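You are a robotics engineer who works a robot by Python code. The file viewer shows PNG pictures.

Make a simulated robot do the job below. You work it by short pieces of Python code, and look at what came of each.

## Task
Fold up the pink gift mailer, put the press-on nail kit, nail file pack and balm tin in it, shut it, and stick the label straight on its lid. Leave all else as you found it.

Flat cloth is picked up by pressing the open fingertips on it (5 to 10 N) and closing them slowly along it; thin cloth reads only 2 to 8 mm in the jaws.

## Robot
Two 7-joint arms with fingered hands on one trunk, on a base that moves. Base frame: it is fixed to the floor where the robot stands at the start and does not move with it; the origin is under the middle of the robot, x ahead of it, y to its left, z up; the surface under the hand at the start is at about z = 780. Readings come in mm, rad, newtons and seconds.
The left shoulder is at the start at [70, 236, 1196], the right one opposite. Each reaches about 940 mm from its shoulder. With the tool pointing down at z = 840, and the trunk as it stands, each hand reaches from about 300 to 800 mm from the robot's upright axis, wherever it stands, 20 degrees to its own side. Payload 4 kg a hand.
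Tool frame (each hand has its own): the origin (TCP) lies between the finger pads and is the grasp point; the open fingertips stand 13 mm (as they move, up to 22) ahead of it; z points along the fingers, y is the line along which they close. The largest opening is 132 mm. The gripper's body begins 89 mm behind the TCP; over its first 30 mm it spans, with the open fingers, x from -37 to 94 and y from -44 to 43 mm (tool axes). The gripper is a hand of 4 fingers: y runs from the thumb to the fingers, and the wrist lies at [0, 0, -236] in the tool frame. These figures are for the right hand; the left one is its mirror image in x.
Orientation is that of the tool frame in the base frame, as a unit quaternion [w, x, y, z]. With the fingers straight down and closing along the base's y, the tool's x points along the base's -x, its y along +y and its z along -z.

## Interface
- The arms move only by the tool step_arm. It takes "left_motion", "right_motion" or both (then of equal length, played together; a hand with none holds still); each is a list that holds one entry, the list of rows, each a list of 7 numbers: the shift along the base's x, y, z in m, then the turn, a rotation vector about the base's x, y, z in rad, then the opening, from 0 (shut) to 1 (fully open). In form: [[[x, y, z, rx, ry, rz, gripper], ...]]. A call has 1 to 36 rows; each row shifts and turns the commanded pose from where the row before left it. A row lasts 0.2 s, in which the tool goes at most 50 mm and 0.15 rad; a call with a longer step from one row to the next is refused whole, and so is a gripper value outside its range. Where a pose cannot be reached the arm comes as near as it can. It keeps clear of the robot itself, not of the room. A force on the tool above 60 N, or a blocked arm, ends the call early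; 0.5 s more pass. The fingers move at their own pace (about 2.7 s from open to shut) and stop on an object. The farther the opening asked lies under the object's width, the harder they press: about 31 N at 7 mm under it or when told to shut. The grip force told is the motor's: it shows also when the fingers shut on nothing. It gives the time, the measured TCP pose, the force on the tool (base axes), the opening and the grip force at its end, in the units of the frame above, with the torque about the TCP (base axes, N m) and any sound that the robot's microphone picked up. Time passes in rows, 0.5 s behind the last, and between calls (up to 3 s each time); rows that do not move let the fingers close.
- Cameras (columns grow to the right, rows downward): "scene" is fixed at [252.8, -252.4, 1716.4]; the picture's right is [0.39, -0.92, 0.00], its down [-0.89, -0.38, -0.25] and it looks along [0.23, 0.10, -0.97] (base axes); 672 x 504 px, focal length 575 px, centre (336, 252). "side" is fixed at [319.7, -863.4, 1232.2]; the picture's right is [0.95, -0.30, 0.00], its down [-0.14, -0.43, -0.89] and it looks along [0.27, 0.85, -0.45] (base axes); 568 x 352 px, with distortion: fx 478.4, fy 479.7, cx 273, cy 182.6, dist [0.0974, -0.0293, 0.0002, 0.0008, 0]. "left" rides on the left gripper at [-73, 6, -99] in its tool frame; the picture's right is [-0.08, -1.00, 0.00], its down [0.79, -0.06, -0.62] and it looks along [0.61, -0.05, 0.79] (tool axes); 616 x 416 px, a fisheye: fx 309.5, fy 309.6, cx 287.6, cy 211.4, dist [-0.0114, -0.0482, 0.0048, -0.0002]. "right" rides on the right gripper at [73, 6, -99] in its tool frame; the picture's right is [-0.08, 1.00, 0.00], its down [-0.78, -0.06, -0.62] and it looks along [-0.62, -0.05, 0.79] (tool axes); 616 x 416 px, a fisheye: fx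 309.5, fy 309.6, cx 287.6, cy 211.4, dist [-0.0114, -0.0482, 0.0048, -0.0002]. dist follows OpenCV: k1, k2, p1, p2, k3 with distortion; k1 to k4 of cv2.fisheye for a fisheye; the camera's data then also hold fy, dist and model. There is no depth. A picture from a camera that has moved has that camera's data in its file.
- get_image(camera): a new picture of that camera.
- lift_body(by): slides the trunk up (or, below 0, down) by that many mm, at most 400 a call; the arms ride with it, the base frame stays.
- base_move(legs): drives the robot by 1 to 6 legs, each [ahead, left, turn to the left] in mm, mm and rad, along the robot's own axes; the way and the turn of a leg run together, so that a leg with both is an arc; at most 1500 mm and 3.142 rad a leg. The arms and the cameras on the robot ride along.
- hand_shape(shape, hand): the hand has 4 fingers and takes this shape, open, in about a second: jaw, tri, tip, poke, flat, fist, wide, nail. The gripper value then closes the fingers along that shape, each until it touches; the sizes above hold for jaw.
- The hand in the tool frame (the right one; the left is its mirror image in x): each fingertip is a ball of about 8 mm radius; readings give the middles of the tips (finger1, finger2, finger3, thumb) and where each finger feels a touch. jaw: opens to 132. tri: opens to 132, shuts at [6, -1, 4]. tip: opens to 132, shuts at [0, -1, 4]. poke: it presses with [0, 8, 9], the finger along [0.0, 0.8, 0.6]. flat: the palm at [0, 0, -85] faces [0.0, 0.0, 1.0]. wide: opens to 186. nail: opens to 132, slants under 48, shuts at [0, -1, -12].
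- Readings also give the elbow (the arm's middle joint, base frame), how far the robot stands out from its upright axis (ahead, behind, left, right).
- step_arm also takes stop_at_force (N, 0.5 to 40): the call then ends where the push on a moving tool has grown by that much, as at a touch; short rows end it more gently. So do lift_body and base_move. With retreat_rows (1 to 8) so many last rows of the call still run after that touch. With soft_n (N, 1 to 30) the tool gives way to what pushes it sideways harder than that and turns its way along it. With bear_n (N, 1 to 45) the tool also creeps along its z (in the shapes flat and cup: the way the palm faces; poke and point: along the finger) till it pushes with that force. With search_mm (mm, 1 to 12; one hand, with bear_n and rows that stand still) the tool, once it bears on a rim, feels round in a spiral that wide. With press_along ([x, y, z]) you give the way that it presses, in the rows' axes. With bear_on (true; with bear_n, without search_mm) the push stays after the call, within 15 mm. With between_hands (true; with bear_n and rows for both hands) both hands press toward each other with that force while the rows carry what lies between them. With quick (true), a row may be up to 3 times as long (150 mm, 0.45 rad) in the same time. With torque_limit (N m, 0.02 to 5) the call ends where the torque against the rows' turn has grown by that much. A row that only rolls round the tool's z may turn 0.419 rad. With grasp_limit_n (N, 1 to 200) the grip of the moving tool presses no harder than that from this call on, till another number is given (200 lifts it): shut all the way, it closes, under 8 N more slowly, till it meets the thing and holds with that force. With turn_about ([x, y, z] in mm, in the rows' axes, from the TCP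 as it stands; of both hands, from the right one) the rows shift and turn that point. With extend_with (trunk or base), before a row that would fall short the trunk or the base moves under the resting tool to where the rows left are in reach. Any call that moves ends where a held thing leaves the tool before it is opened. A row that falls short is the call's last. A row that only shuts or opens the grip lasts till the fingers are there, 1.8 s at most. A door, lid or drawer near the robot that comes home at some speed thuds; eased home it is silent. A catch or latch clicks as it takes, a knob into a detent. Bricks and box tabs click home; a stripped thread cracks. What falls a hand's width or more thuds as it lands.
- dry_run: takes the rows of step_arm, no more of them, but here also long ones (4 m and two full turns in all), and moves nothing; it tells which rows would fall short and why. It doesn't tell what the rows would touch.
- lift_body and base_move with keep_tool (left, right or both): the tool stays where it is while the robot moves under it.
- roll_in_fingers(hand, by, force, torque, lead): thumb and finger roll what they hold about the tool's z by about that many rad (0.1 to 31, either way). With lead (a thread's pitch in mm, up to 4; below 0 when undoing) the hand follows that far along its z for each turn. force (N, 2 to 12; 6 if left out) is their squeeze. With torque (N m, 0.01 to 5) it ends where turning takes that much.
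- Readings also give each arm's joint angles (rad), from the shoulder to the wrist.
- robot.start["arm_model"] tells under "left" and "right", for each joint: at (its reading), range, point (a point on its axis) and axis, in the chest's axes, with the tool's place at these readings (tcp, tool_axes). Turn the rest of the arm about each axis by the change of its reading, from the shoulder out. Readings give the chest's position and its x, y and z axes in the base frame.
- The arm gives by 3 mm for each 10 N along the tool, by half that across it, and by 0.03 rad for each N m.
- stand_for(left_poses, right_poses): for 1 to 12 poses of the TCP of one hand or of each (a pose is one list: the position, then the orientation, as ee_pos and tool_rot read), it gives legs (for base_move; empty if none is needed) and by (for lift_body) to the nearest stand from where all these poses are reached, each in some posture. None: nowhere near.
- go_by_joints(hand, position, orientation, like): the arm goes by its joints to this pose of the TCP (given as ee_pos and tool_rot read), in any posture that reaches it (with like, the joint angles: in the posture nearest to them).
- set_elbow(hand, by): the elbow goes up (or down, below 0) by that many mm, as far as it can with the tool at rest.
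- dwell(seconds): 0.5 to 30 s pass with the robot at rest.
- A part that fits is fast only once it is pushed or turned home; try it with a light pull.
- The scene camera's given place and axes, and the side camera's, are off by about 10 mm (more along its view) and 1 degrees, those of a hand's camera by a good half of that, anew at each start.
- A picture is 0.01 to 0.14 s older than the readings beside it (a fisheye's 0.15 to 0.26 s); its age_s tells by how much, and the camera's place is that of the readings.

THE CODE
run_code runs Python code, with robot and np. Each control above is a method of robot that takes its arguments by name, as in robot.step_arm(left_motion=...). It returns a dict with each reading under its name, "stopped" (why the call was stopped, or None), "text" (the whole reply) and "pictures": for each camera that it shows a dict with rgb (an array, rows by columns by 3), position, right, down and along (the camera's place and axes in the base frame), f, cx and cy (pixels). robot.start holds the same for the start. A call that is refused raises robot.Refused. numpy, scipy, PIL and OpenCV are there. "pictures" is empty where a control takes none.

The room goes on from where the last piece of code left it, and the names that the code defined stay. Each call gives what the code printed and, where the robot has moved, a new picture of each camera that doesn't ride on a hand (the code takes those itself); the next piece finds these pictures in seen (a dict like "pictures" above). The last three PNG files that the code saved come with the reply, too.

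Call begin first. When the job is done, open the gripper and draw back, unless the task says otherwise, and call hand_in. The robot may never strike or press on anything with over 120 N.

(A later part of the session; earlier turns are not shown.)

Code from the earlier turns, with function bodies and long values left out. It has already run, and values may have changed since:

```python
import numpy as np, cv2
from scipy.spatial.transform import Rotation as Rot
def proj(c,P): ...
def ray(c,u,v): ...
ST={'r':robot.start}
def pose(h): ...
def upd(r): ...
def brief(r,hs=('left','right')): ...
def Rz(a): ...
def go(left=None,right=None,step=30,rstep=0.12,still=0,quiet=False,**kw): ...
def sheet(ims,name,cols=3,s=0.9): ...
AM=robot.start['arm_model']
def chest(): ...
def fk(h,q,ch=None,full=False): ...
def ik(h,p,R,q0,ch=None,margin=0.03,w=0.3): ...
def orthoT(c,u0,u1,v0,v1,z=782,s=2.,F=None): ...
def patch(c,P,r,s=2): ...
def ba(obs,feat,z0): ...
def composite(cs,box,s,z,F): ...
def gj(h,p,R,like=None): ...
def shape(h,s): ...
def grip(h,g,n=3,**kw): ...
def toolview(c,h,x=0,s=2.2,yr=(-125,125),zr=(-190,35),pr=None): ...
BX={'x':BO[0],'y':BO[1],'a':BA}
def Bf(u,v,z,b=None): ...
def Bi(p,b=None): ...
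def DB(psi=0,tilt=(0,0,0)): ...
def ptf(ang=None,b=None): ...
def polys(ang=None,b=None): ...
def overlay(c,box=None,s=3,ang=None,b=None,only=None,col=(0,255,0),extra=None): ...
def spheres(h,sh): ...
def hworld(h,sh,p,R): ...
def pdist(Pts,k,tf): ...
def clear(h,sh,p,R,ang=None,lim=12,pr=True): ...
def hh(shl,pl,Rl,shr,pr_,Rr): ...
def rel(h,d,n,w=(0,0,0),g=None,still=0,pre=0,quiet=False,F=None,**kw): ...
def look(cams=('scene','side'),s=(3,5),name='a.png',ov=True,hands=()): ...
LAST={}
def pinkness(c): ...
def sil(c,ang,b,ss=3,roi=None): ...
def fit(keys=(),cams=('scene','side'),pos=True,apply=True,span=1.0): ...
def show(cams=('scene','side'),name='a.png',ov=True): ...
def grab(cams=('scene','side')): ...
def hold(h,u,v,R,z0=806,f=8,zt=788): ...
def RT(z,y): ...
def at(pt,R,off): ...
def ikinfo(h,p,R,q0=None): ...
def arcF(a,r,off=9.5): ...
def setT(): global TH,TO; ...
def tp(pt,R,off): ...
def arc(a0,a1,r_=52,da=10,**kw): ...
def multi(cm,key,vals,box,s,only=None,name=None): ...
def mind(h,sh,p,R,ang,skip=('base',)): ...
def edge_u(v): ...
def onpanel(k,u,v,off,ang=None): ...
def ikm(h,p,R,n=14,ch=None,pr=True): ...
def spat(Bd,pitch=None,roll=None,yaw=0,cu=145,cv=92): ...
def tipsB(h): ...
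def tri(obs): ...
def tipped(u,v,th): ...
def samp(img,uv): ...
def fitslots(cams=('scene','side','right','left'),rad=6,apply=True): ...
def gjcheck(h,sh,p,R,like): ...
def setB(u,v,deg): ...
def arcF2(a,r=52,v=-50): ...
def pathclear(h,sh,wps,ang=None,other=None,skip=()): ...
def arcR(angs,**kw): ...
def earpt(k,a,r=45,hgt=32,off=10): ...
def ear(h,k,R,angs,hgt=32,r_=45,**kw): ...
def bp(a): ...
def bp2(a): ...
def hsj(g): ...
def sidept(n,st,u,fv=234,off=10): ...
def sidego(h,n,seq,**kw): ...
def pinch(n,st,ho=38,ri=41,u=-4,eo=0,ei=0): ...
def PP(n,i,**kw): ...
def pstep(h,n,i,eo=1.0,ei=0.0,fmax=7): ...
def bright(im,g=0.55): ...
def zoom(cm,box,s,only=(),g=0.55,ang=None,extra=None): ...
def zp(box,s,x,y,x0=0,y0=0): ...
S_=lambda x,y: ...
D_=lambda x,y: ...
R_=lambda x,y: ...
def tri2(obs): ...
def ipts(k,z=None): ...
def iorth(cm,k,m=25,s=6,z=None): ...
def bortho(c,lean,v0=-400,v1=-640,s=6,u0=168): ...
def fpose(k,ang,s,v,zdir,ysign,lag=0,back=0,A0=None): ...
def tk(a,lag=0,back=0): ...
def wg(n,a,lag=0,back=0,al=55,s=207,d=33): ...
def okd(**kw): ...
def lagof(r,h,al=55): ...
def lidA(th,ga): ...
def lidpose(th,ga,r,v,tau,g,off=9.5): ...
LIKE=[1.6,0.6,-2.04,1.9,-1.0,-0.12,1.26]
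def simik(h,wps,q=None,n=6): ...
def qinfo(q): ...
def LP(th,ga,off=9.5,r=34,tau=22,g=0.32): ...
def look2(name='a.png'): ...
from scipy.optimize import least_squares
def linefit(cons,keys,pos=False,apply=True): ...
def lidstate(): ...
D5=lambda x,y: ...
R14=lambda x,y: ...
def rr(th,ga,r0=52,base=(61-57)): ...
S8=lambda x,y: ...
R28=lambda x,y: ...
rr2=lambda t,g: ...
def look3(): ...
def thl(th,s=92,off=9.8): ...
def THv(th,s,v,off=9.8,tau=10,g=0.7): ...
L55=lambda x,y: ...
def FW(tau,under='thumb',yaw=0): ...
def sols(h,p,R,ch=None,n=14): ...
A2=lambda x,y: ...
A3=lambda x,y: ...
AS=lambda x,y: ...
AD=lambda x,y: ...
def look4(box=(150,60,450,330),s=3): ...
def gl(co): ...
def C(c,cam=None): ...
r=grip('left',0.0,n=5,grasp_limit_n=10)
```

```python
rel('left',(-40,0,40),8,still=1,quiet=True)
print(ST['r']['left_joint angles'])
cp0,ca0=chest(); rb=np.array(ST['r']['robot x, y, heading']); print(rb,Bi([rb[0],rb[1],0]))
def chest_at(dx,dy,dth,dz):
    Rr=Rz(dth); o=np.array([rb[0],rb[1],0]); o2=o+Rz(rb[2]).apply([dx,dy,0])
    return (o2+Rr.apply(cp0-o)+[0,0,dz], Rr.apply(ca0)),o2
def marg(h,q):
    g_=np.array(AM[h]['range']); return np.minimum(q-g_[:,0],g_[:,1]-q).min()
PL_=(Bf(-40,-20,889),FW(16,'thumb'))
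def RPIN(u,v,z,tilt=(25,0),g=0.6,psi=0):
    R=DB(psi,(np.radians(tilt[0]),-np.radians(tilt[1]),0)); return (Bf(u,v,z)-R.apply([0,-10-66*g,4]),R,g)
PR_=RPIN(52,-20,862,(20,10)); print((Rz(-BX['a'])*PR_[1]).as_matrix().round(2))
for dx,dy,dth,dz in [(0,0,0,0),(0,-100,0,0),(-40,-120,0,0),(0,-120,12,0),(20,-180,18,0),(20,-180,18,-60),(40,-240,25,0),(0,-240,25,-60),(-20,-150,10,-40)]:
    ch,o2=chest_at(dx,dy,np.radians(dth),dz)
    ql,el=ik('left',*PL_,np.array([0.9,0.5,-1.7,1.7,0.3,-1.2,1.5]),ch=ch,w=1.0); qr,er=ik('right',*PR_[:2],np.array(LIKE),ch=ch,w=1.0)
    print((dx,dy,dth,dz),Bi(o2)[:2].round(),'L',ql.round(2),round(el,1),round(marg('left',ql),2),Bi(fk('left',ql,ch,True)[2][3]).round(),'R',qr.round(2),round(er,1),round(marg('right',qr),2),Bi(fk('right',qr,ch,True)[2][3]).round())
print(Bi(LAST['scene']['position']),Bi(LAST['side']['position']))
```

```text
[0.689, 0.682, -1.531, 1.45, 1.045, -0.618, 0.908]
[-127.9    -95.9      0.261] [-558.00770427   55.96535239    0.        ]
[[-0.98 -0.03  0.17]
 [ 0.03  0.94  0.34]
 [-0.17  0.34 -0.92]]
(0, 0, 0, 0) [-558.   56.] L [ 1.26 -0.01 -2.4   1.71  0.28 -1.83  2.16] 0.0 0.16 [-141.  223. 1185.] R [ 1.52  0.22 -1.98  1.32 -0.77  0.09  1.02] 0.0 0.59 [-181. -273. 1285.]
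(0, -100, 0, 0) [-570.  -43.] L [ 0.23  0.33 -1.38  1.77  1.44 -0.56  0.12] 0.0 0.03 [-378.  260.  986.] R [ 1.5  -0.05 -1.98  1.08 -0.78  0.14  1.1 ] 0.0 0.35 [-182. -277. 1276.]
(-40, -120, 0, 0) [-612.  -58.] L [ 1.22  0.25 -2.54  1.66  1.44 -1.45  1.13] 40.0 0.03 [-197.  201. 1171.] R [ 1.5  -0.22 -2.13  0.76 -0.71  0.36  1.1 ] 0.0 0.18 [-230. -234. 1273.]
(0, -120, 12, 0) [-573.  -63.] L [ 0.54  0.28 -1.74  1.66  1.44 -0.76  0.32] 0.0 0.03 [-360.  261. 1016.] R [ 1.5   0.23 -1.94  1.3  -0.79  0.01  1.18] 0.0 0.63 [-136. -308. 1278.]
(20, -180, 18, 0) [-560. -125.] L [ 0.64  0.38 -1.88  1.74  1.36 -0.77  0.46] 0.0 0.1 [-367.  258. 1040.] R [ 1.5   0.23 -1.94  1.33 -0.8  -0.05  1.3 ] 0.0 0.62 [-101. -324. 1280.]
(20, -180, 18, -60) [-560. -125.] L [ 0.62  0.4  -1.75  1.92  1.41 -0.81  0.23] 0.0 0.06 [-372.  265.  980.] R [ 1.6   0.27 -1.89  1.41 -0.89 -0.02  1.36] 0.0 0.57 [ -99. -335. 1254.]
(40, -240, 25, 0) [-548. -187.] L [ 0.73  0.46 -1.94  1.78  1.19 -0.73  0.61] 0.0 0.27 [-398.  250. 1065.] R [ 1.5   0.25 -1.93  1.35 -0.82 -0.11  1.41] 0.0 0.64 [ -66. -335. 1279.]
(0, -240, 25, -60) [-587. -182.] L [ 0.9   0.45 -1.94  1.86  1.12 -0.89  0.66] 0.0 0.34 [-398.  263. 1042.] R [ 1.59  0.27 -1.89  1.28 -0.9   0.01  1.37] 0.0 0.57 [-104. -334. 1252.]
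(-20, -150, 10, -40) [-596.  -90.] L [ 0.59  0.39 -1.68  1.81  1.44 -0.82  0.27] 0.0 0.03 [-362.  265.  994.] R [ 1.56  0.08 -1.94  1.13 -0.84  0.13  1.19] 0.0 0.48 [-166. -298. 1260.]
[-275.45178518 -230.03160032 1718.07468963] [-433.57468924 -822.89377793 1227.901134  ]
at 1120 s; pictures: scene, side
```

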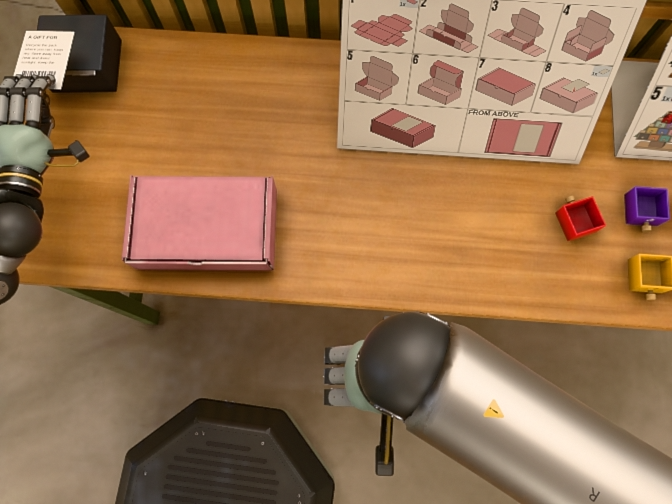

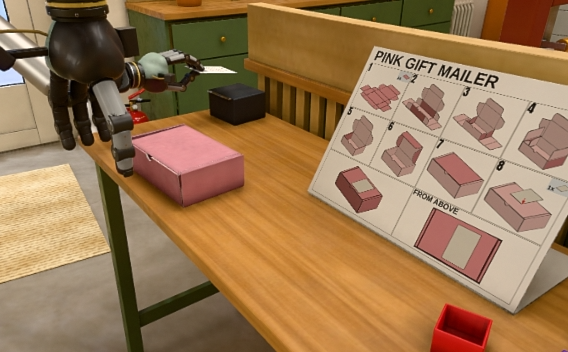

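```python
rel('left',(-30,0,40),5,still=1,quiet=True)
r=upd(robot.base_move(legs=[[-45,-236,0.436]])); brief(r)
print(r['robot x, y, heading'],Bi([*r['robot x, y, heading'][:2],0]),Bi(pose('left')[0]),Bi(pose('right')[0]))
r=upd(robot.lift_body(by=-30)); print(r['chest position'],Bi(pose('left')[0]),Bi(pose('right')[0]),r['left_joint angles'])
show(('left','right'))
```

```text
t=1124.2 stop=None
 left p=[293.7, 320.9, 971.9] F=[0.2, -0.2, -1.1] T=[0.0, 0.01, -0.02] w=0.0 g=10.3
 right p=[396.4, -330.3, 1000.9] F=[-0.8, -0.1, 0.6] T=[-0.01, -0.04, -0.02] w=91.4 g=0.1
  | left_touch: [[-23.7, -0.8, 3.8], [0.3, -0.5, 4.2], [22.9, -0.3, 5.2], [-0.3, -1.0, 4.4]]
[-61.5, -318.9, 0.693] [-579.84068036 -175.683695      0.        ] [-11.10846836 284.81033432 971.9       ] [-159.44428666 -357.53319917 1000.9       ]
[-60.1, -318.2, 1284.8] [-12.83622587 284.53673979 942.5       ] [-159.42018469 -355.60202877  971.2       ] [0.681, 0.764, -1.522, 1.662, 1.131, -0.675, 0.761]
at 1125 s; pictures: scene, side, a.png
```

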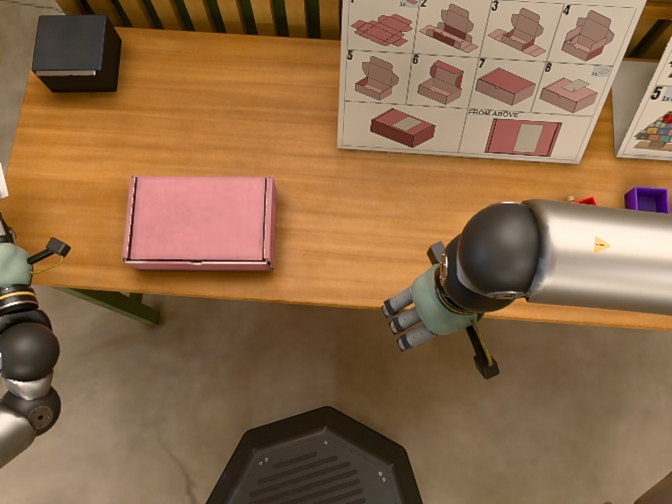

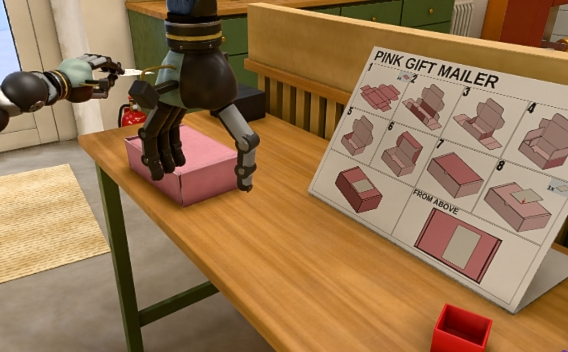

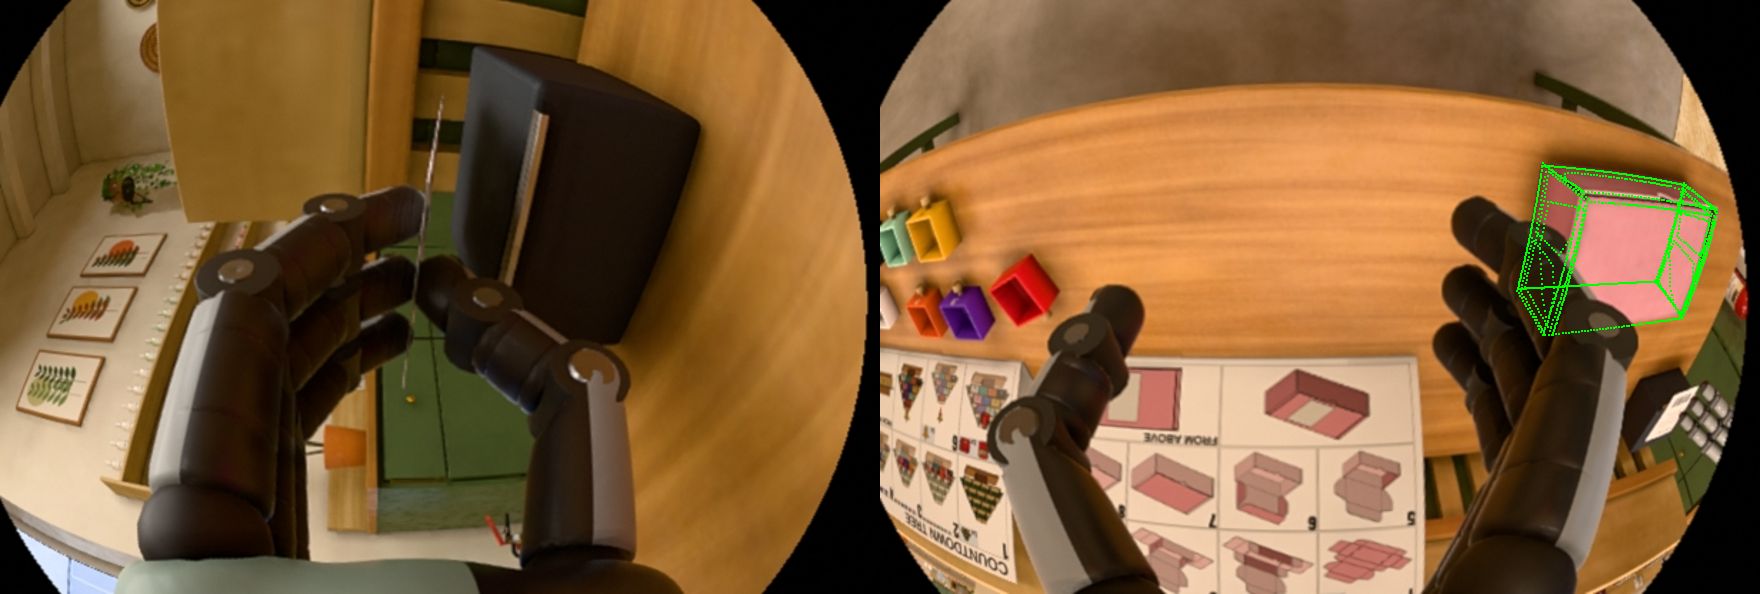

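```python
grab(('scene','side'))
im1=overlay(LAST['scene'],(478,108,568,166),10,only=()); im2=overlay(LAST['side'],(405,195,515,290),8,only=())
w=[(Bf(-60,-200,1000),DB(0.2),1.0),(Bf(10,-10,960),DB(0),1.0)]
if okd(right=w): go(right=w,step=30,still=2)
print(ST['r']['right_joint angles'])
grab(('scene','side','right','left'))
sheet([im1,im2,zoom('right',None,1.5,g=1,only=['lid','SL','SR']),zoom('left',None,1.5,g=1)],'a.png',cols=2,s=1)
```

```text
t=1129.4 stop=None
 right p=[424.7, 53.4, 958.8] F=[0.2, -0.6, 1.2] T=[0.03, 0.0, -0.04] w=131.9 g=0.2
  | left_mean force: [0.06, 0.1, 0.05]
  | left_touch: [[-23.2, 0.5, 4.5], [0.0, -0.4, 3.4], [22.5, -1.2, 4.0], [-0.5, -0.8, 3.7]]
  | right_mean force: [0.02, 0.11, 0.12]
[1.794, 0.042, -2.053, 1.168, -1.216, 0.382, 1.449]
at 1129 s; pictures: scene, side, a.png
```

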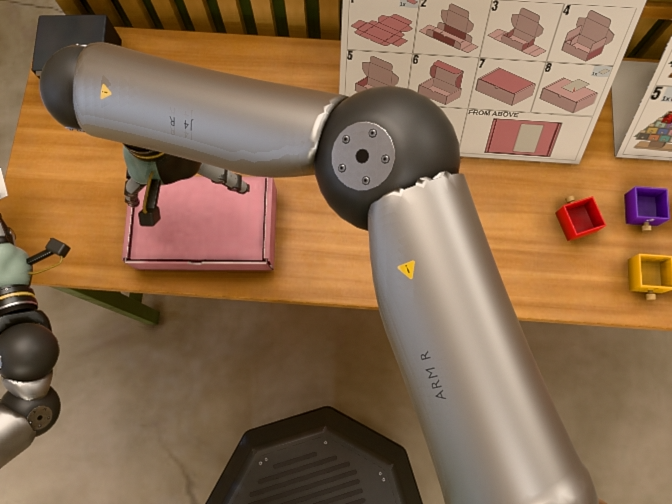

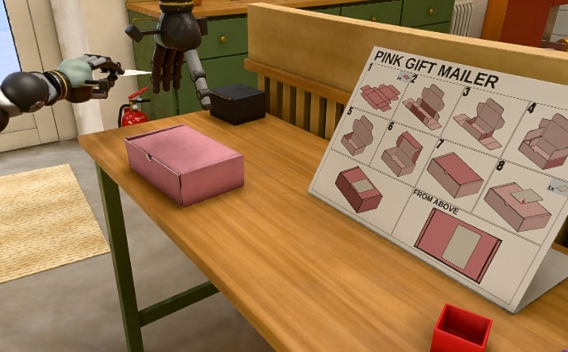

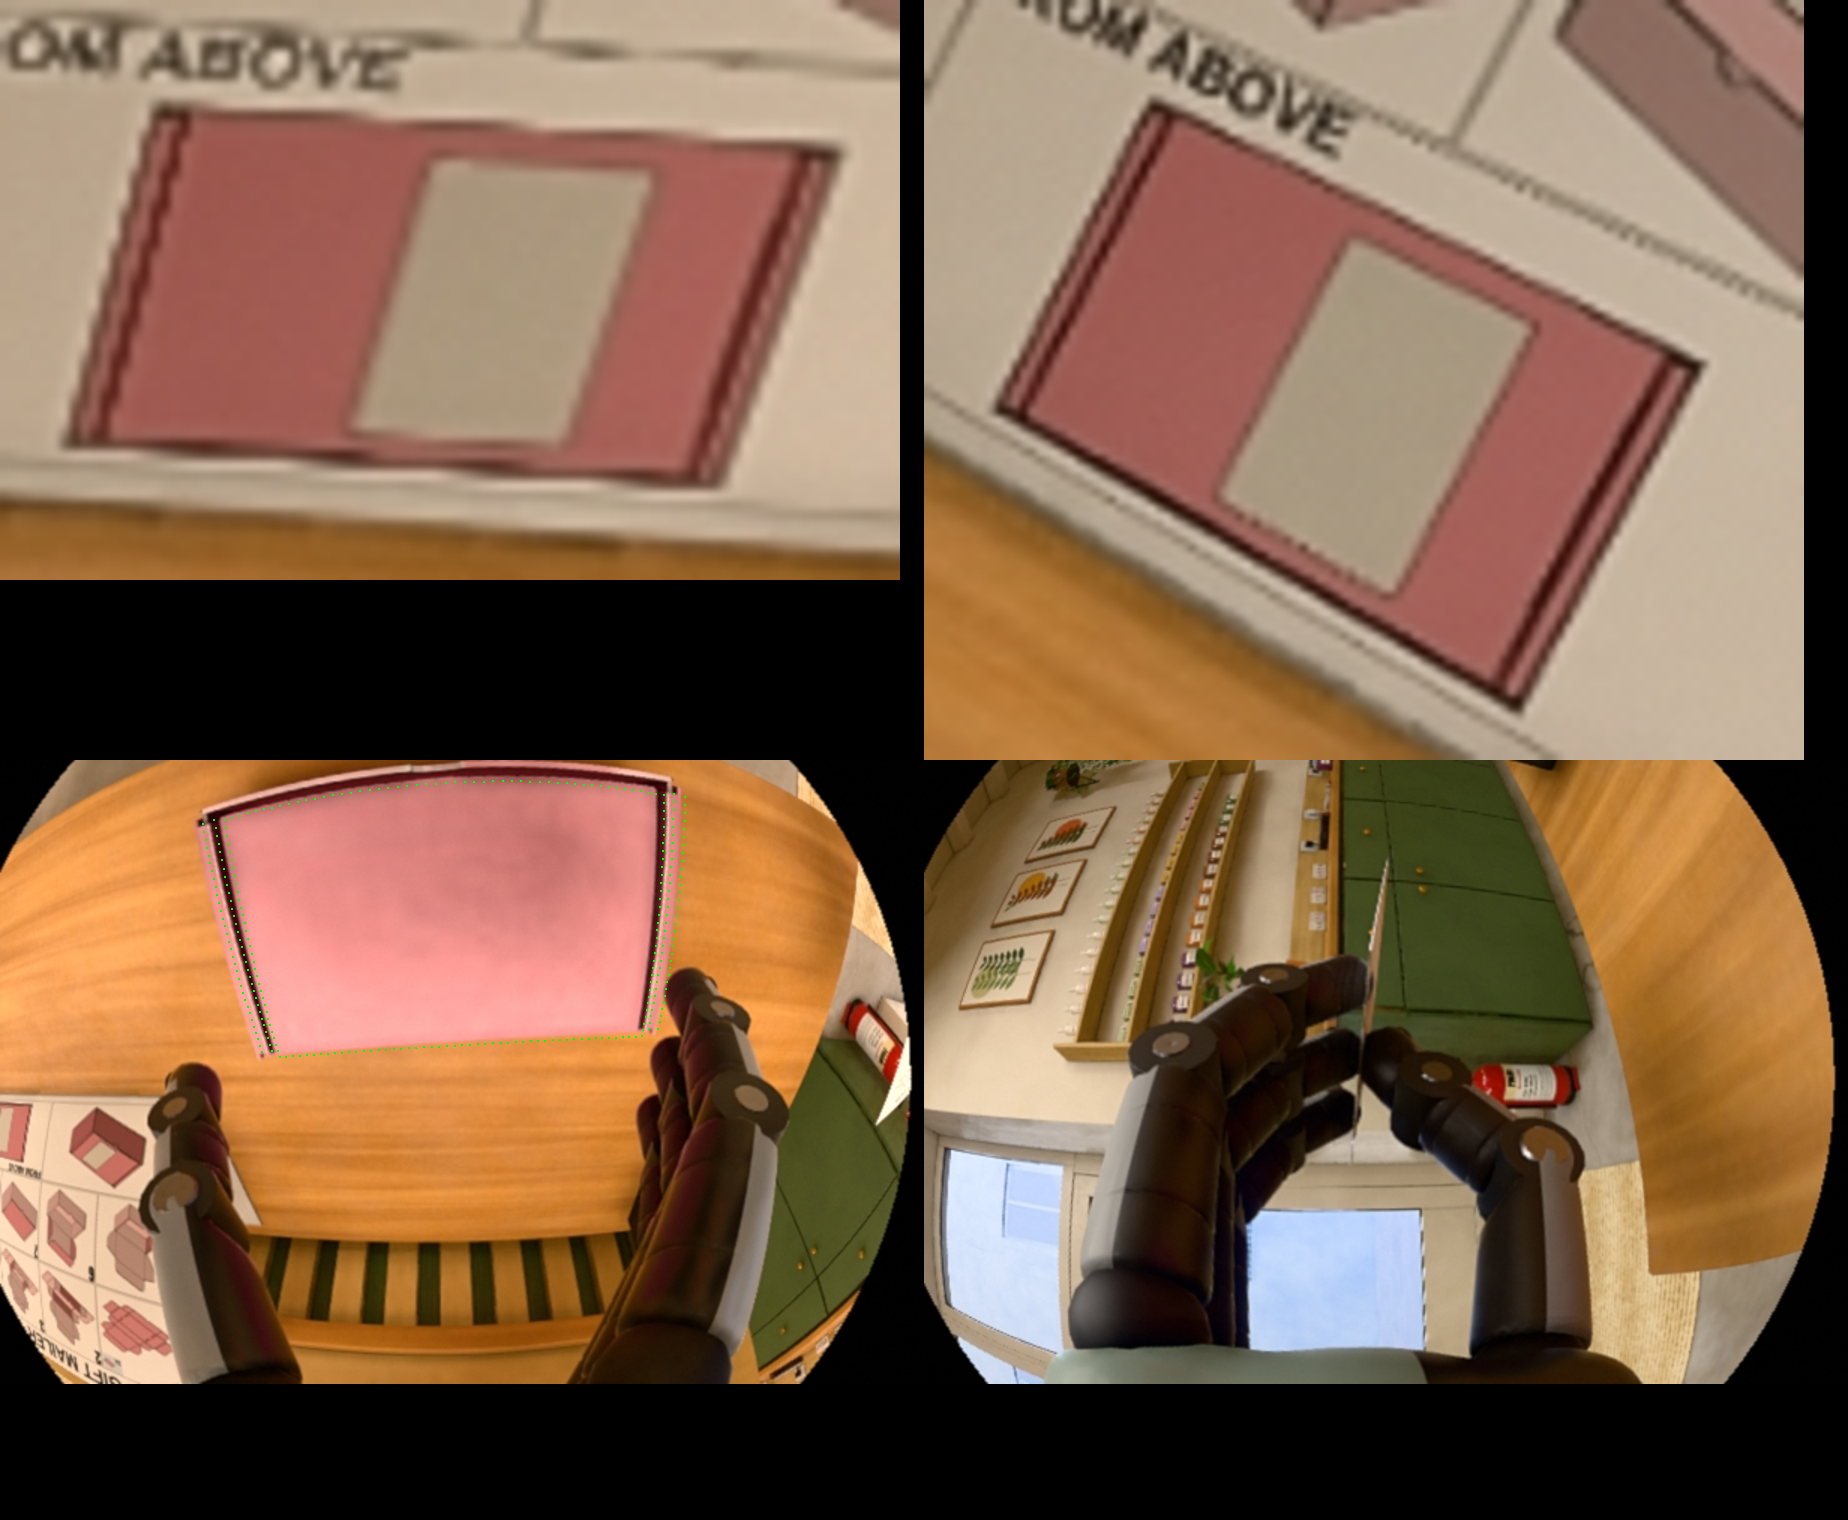

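```python
for box_,lab_ in [([(155,103),(840,150),(720,488),(66,445)],[(430,155),(655,172),(568,447),(350,432)]),([(1150,98),(1705,365),(1520,712),(995,410)],[(1350,235),(1538,323),(1392,600),(1215,497)])]:
    Hm=cv2.getPerspectiveTransform(np.float32(box_),np.float32([(70,115),(70,-115),(-70,-115),(-70,115)]))
    q_=cv2.perspectiveTransform(np.float32([lab_]),Hm)[0]; print(q_.round(1).tolist(),q_.mean(0))
def ortho(cm,z=848.5,s=4,u0=-90,u1=90,v0=-130,v1=130,grid=True,c=None,marks=None):
    im=orthoT(c or LAST[cm],u0,u1,v0,v1,z,s,F=Bf).copy()
    px=lambda u,v:(int(round((v1-v)*s)),int(round((u1-u)*s)))
    if marks is not None:
        for P_,col in marks:
            for a_,b_ in zip(P_,P_[1:]+P_[:1]):
                for t in np.linspace(0,1,40): cv2.circle(im,px(*(np.array(a_)*(1-t)+np.array(b_)*t)),1,col,-1)
    return im
LIDR=[(69.8,102.5),(69.8,-102.5),(-64.7,-102.5),(-64.7,102.5)]
cR0=LAST['right']
sheet([ortho('right',s=6,marks=[(LIDR,(0,255,0))])],'a.png',cols=1,s=1)
```

```text
[[57.20000076293945, 19.700000762939453], [56.599998474121094, -56.400001525878906], [-56.900001525878906, -57.79999923706055], [-56.70000076293945, 18.700000762939453]] [  0.04878712 -18.94128   ]
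[[56.099998474121094, 18.399999618530273], [57.5, -57.900001525878906], [-57.599998474121094, -57.5], [-56.70000076293945, 18.799999237060547]] [ -0.1420908 -19.540337 ]
at 1129 s; pictures: a.png
```

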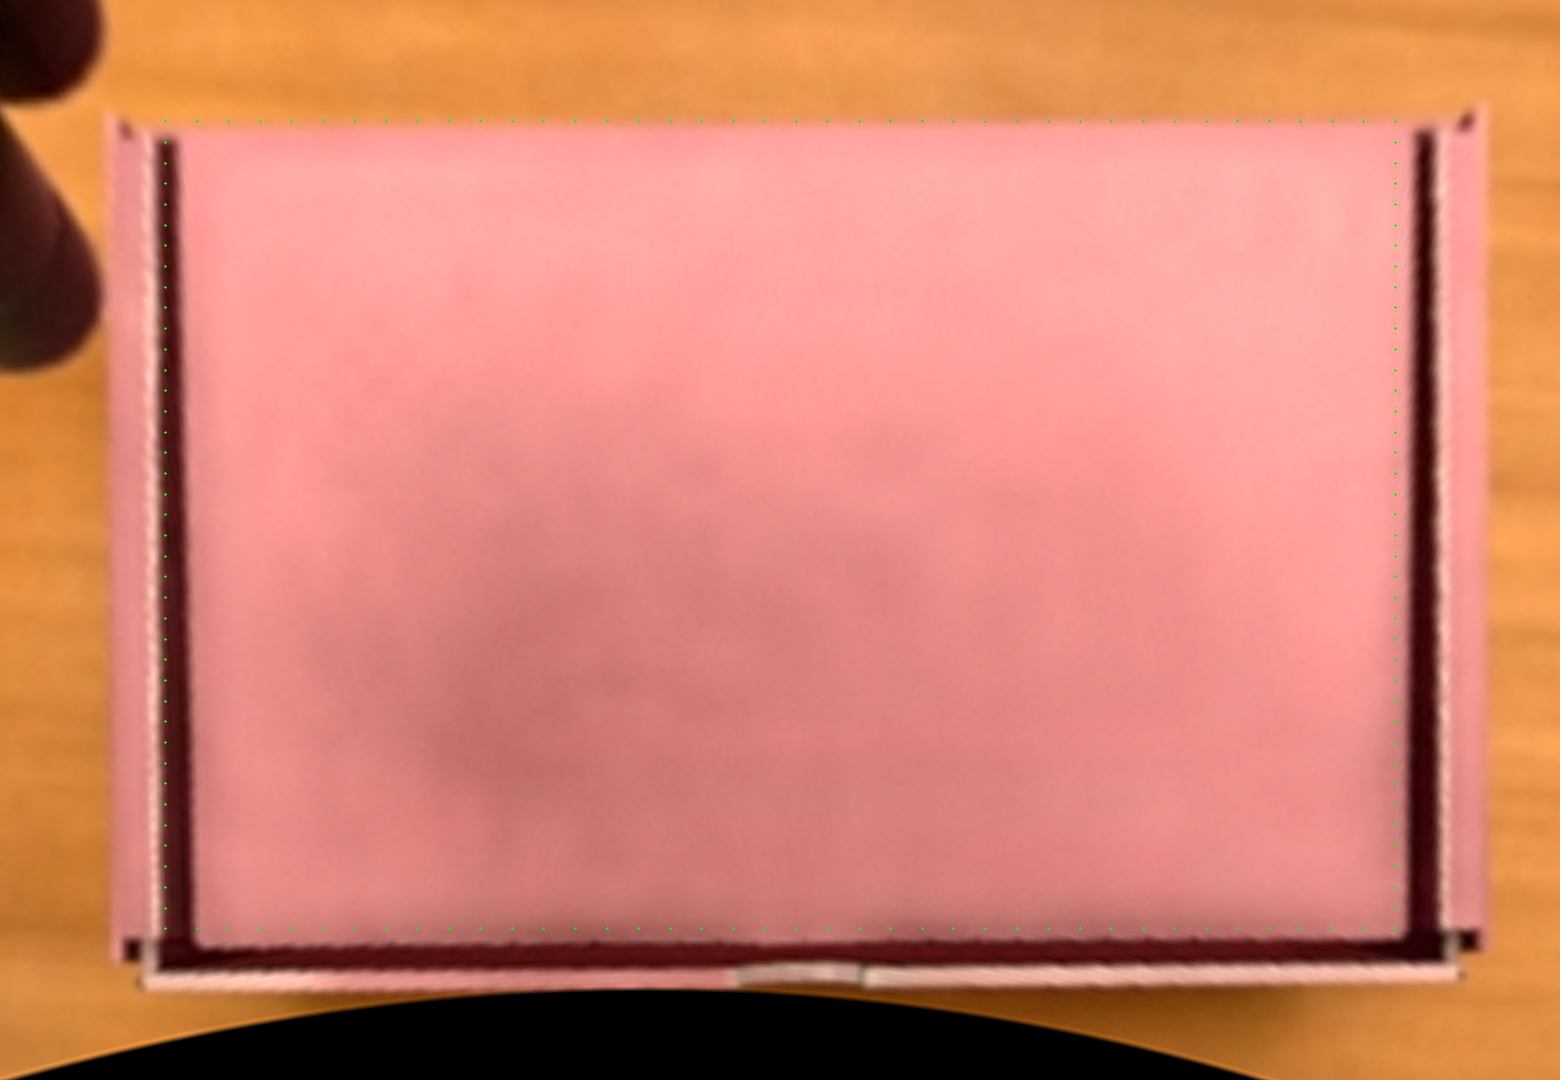

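```python
BXold=dict(BX); pc=Bf(0.9,-3.1,0); BX['x'],BX['y']=pc[0],pc[1]; BX['a']+=np.radians(0.42)
LIDR=[(68,102.5),(68,-102.5),(-68,-102.5),(-68,102.5)]; TGT=[(57,18.5),(57,-57.5),(-57,-57.5),(-57,18.5)]
w=[(Bf(20,-20,1010),DB(0),1.0)]
if okd(right=w): go(right=w,step=20,quiet=True)
w=[(Bf(-45,130,945),FW(8,'thumb',10)),(Bf(-45,-19.5,930),FW(13,'thumb',0))]
simik('left',w); pathclear('left',hsj(0),w)
if okd(left=w): go(left=w,step=14,rstep=0.04,still=3)
print(ST['r']['left_joint angles'],Bi(pose('left')[0]))
grab(('scene','side','right','left'))
sheet([zoom('right',None,1.5,g=1),zoom('left',None,1.5,g=1),zoom('side',(70,50,270,200),4.6,g=1),zoom('scene',(80,130,300,330),4,g=1)],'a.png',cols=2,s=1)
```

```text
[ 0.62  0.71 -1.58  1.92  1.12 -0.64  0.53] 0.0
   [ 0.58  0.46 -1.6   1.9   1.08 -0.71  0.38] 0.0
[((50.7, 'F', 'th.1'), None), ((40.0, 'F', 'th.1'), None)]
t=1136.0 stop=None
 left p=[375.5, 21.4, 929.1] F=[0.3, 0.7, -0.1] T=[-0.03, -0.02, -0.04] w=0.0 g=10.3
  | left_mean force: [0.05, -0.02, 0.11]
  | left_touch: [[-23.3, -1.4, 4.7], [0.5, -1.0, 4.4], [23.1, -0.5, 4.5], [0.5, -0.9, 3.6]]
  | right_mean force: [0.3, -0.26, 0.02]
[0.625, 0.461, -1.672, 1.908, 1.147, -0.719, 0.382] [-48.32267645 -20.09217083 929.1       ]
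at 1136 s; pictures: scene, side, a.png
```

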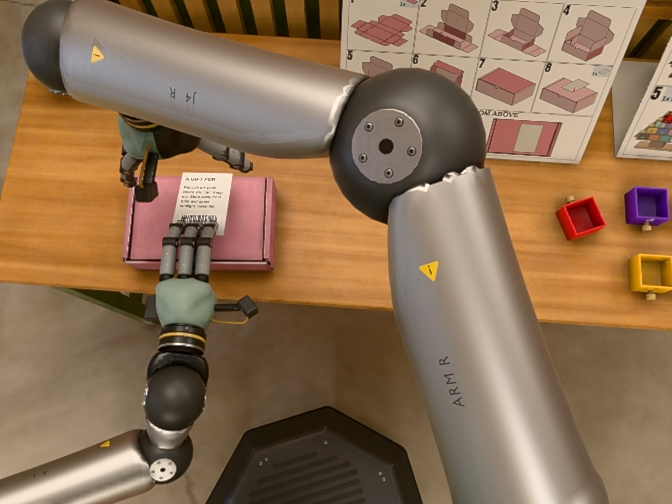

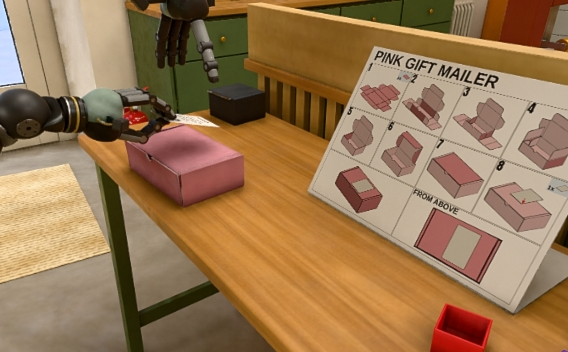

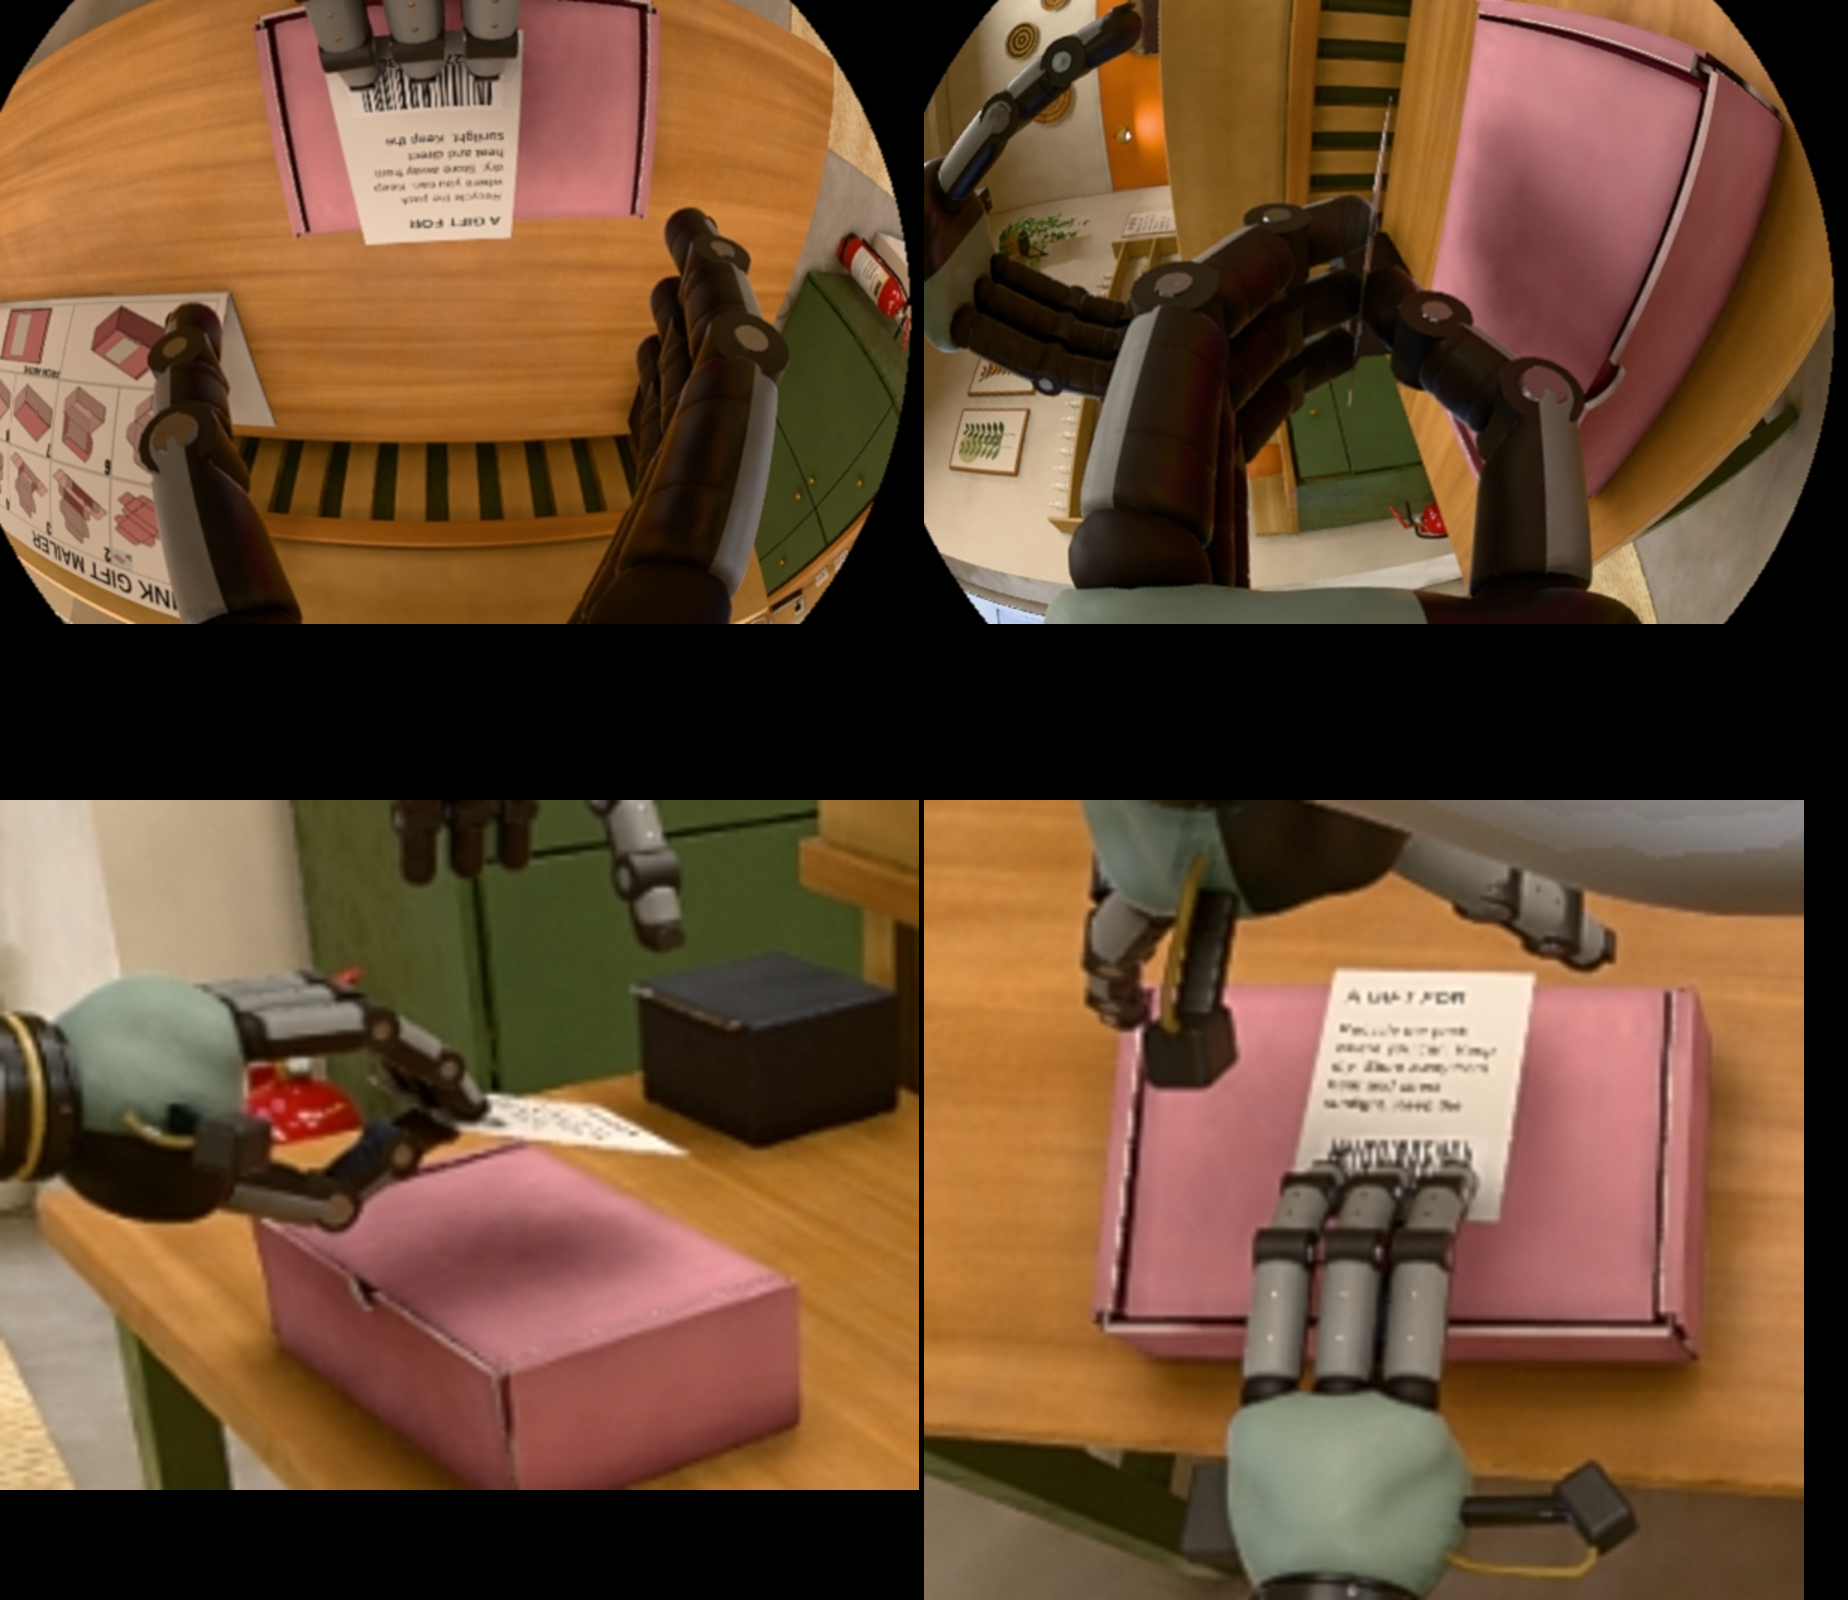

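```python
from scipy.ndimage import map_coordinates, gaussian_filter
LL,LW=114.0,76.0
def labpts(x,ab):
    # x: far-edge middle (u,v,z), yaw, slope, roll (deg); ab: (distance from far edge, across to the left)
    Rl=Rot.from_euler('ZYX',[x[3],x[4],x[5]],degrees=True); ab=np.atleast_2d(ab)
    q=Rl.apply(np.c_[-ab[:,0],ab[:,1],np.zeros(len(ab))])+x[:3]
    return np.array([Bf(*a) for a in q])
def edges(c,P0,P1,Pin,n=12,rad=3,ch=2,sgn=1):
    g_=gaussian_filter(c['rgb'][...,ch].astype(float),0.5); out=[]
    for t in np.linspace(0,1,n):
        P_=P0+(P1-P0)*t; a,b_,ci=proj(c,np.array([P_,P_+(P1-P0)*0.01,Pin])); d=(b_-a)/np.linalg.norm(b_-a); nn=np.array([-d[1],d[0]]); nn*=np.sign(nn@(ci-a))
        ss=np.arange(-rad,rad+.01,0.1); xy=a+ss[:,None]*nn; pr_=map_coordinates(g_,[xy[:,1],xy[:,0]],order=3,mode='nearest'); gr=np.gradient(pr_,0.1)*sgn; i=gr.argmax()
        if 2<i<len(ss)-3 and gr[i]>6: out.append(xy[i])
    return out
def labfit(x,spec,fix=(),rads=(5,3,2),pr=True):
    x=np.array(x,float); free=[i for i in range(6) if i not in fix]
    for rad in rads:
        ob=[]
        for cm,(a,b_),wt in spec:
            c=LAST[cm]; P0,P1,Pin=labpts(x,[a,b_,(LL/2,0)])
            for uv in edges(c,P0,P1,Pin,rad=rad*(1 if cm in('left','right') else 0.7)): 
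                d=ray(c,*uv); ob.append((cm,np.asarray(c['position'],float),d/np.linalg.norm(d),a,b_,wt))
        def f_(y):
            xx=x.copy(); xx[free]=y; ch_={}; out=[]
            for cm,o,d,a,b_,wt in ob:
                if (a,b_) not in ch_: ch_[(a,b_)]=labpts(xx,[a,b_])
                P0,P1=ch_[(a,b_)]; n_=np.cross(d,P1-P0); out.append(wt*(P0-o)@n_/np.linalg.norm(n_))
            return np.r_[out,0.02*(y-x[free])]
        s_=least_squares(f_,x[free],loss='soft_l1',f_scale=0.5); x[free]=s_.x
    if pr:
        print('label far edge u,v,z, yaw, slope, roll',x.round(2)); G={}
        for (cm,o,d,a,b_,wt),e in zip(ob,s_.fun): G.setdefault((cm,a,b_),[]).append(e/wt)
        print('  ',[(k[0],len(e),round(float(np.mean(e)),1),round(float(np.std(e)),1)) for k,e in G.items()])
    return x
EF=((0,-32),(0,32)); EL=((5,38),(80,38)); ER=((5,-38),(85,-38))
def labshow(x,items):
    pts=labpts(x,[(0,38),(0,-38),(LL,-38),(LL,38),(LL/2,38),(LL/2,-38),(0,0)])
    sheet([overlay(LAST[cm],bx,s,only=(),extra=pts) for cm,bx,s in items],'a.png',cols=2,s=1)
XL=np.array([52,-19.5,892,0,20,0.])
XL=labfit(XL,[('right',EF,1),('right',EL,1),('right',ER,1),('scene',EF,.6),('scene',EL,.6),('scene',ER,.6),('side',((0,-30),(0,20)),.5),('side',ER,.5)],rads=(8,5,3,2))
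labshow(XL,[('right',(160,0,460,200),3),('scene',(110,160,290,280),5),('side',(130,95,250,175),7.5),('left',(230,0,450,300),2.5)])
```

```text
label far edge u,v,z, yaw, slope, roll [ 5.4610e+01 -1.9980e+01  8.9391e+02 -4.7000e-01  1.7590e+01  9.9000e-01]
   [('right', 12, 0.2, 0.2), ('right', 12, -0.4, 0.1), ('right', 12, 0.0, 0.1), ('scene', 12, -0.4, 0.2), ('scene', 12, 0.3, 0.2), ('scene', 12, 0.8, 0.2), ('side', 12, -0.3, 0.1), ('side', 12, 0.0, 0.3)]
at 1136 s; pictures: a.png
```

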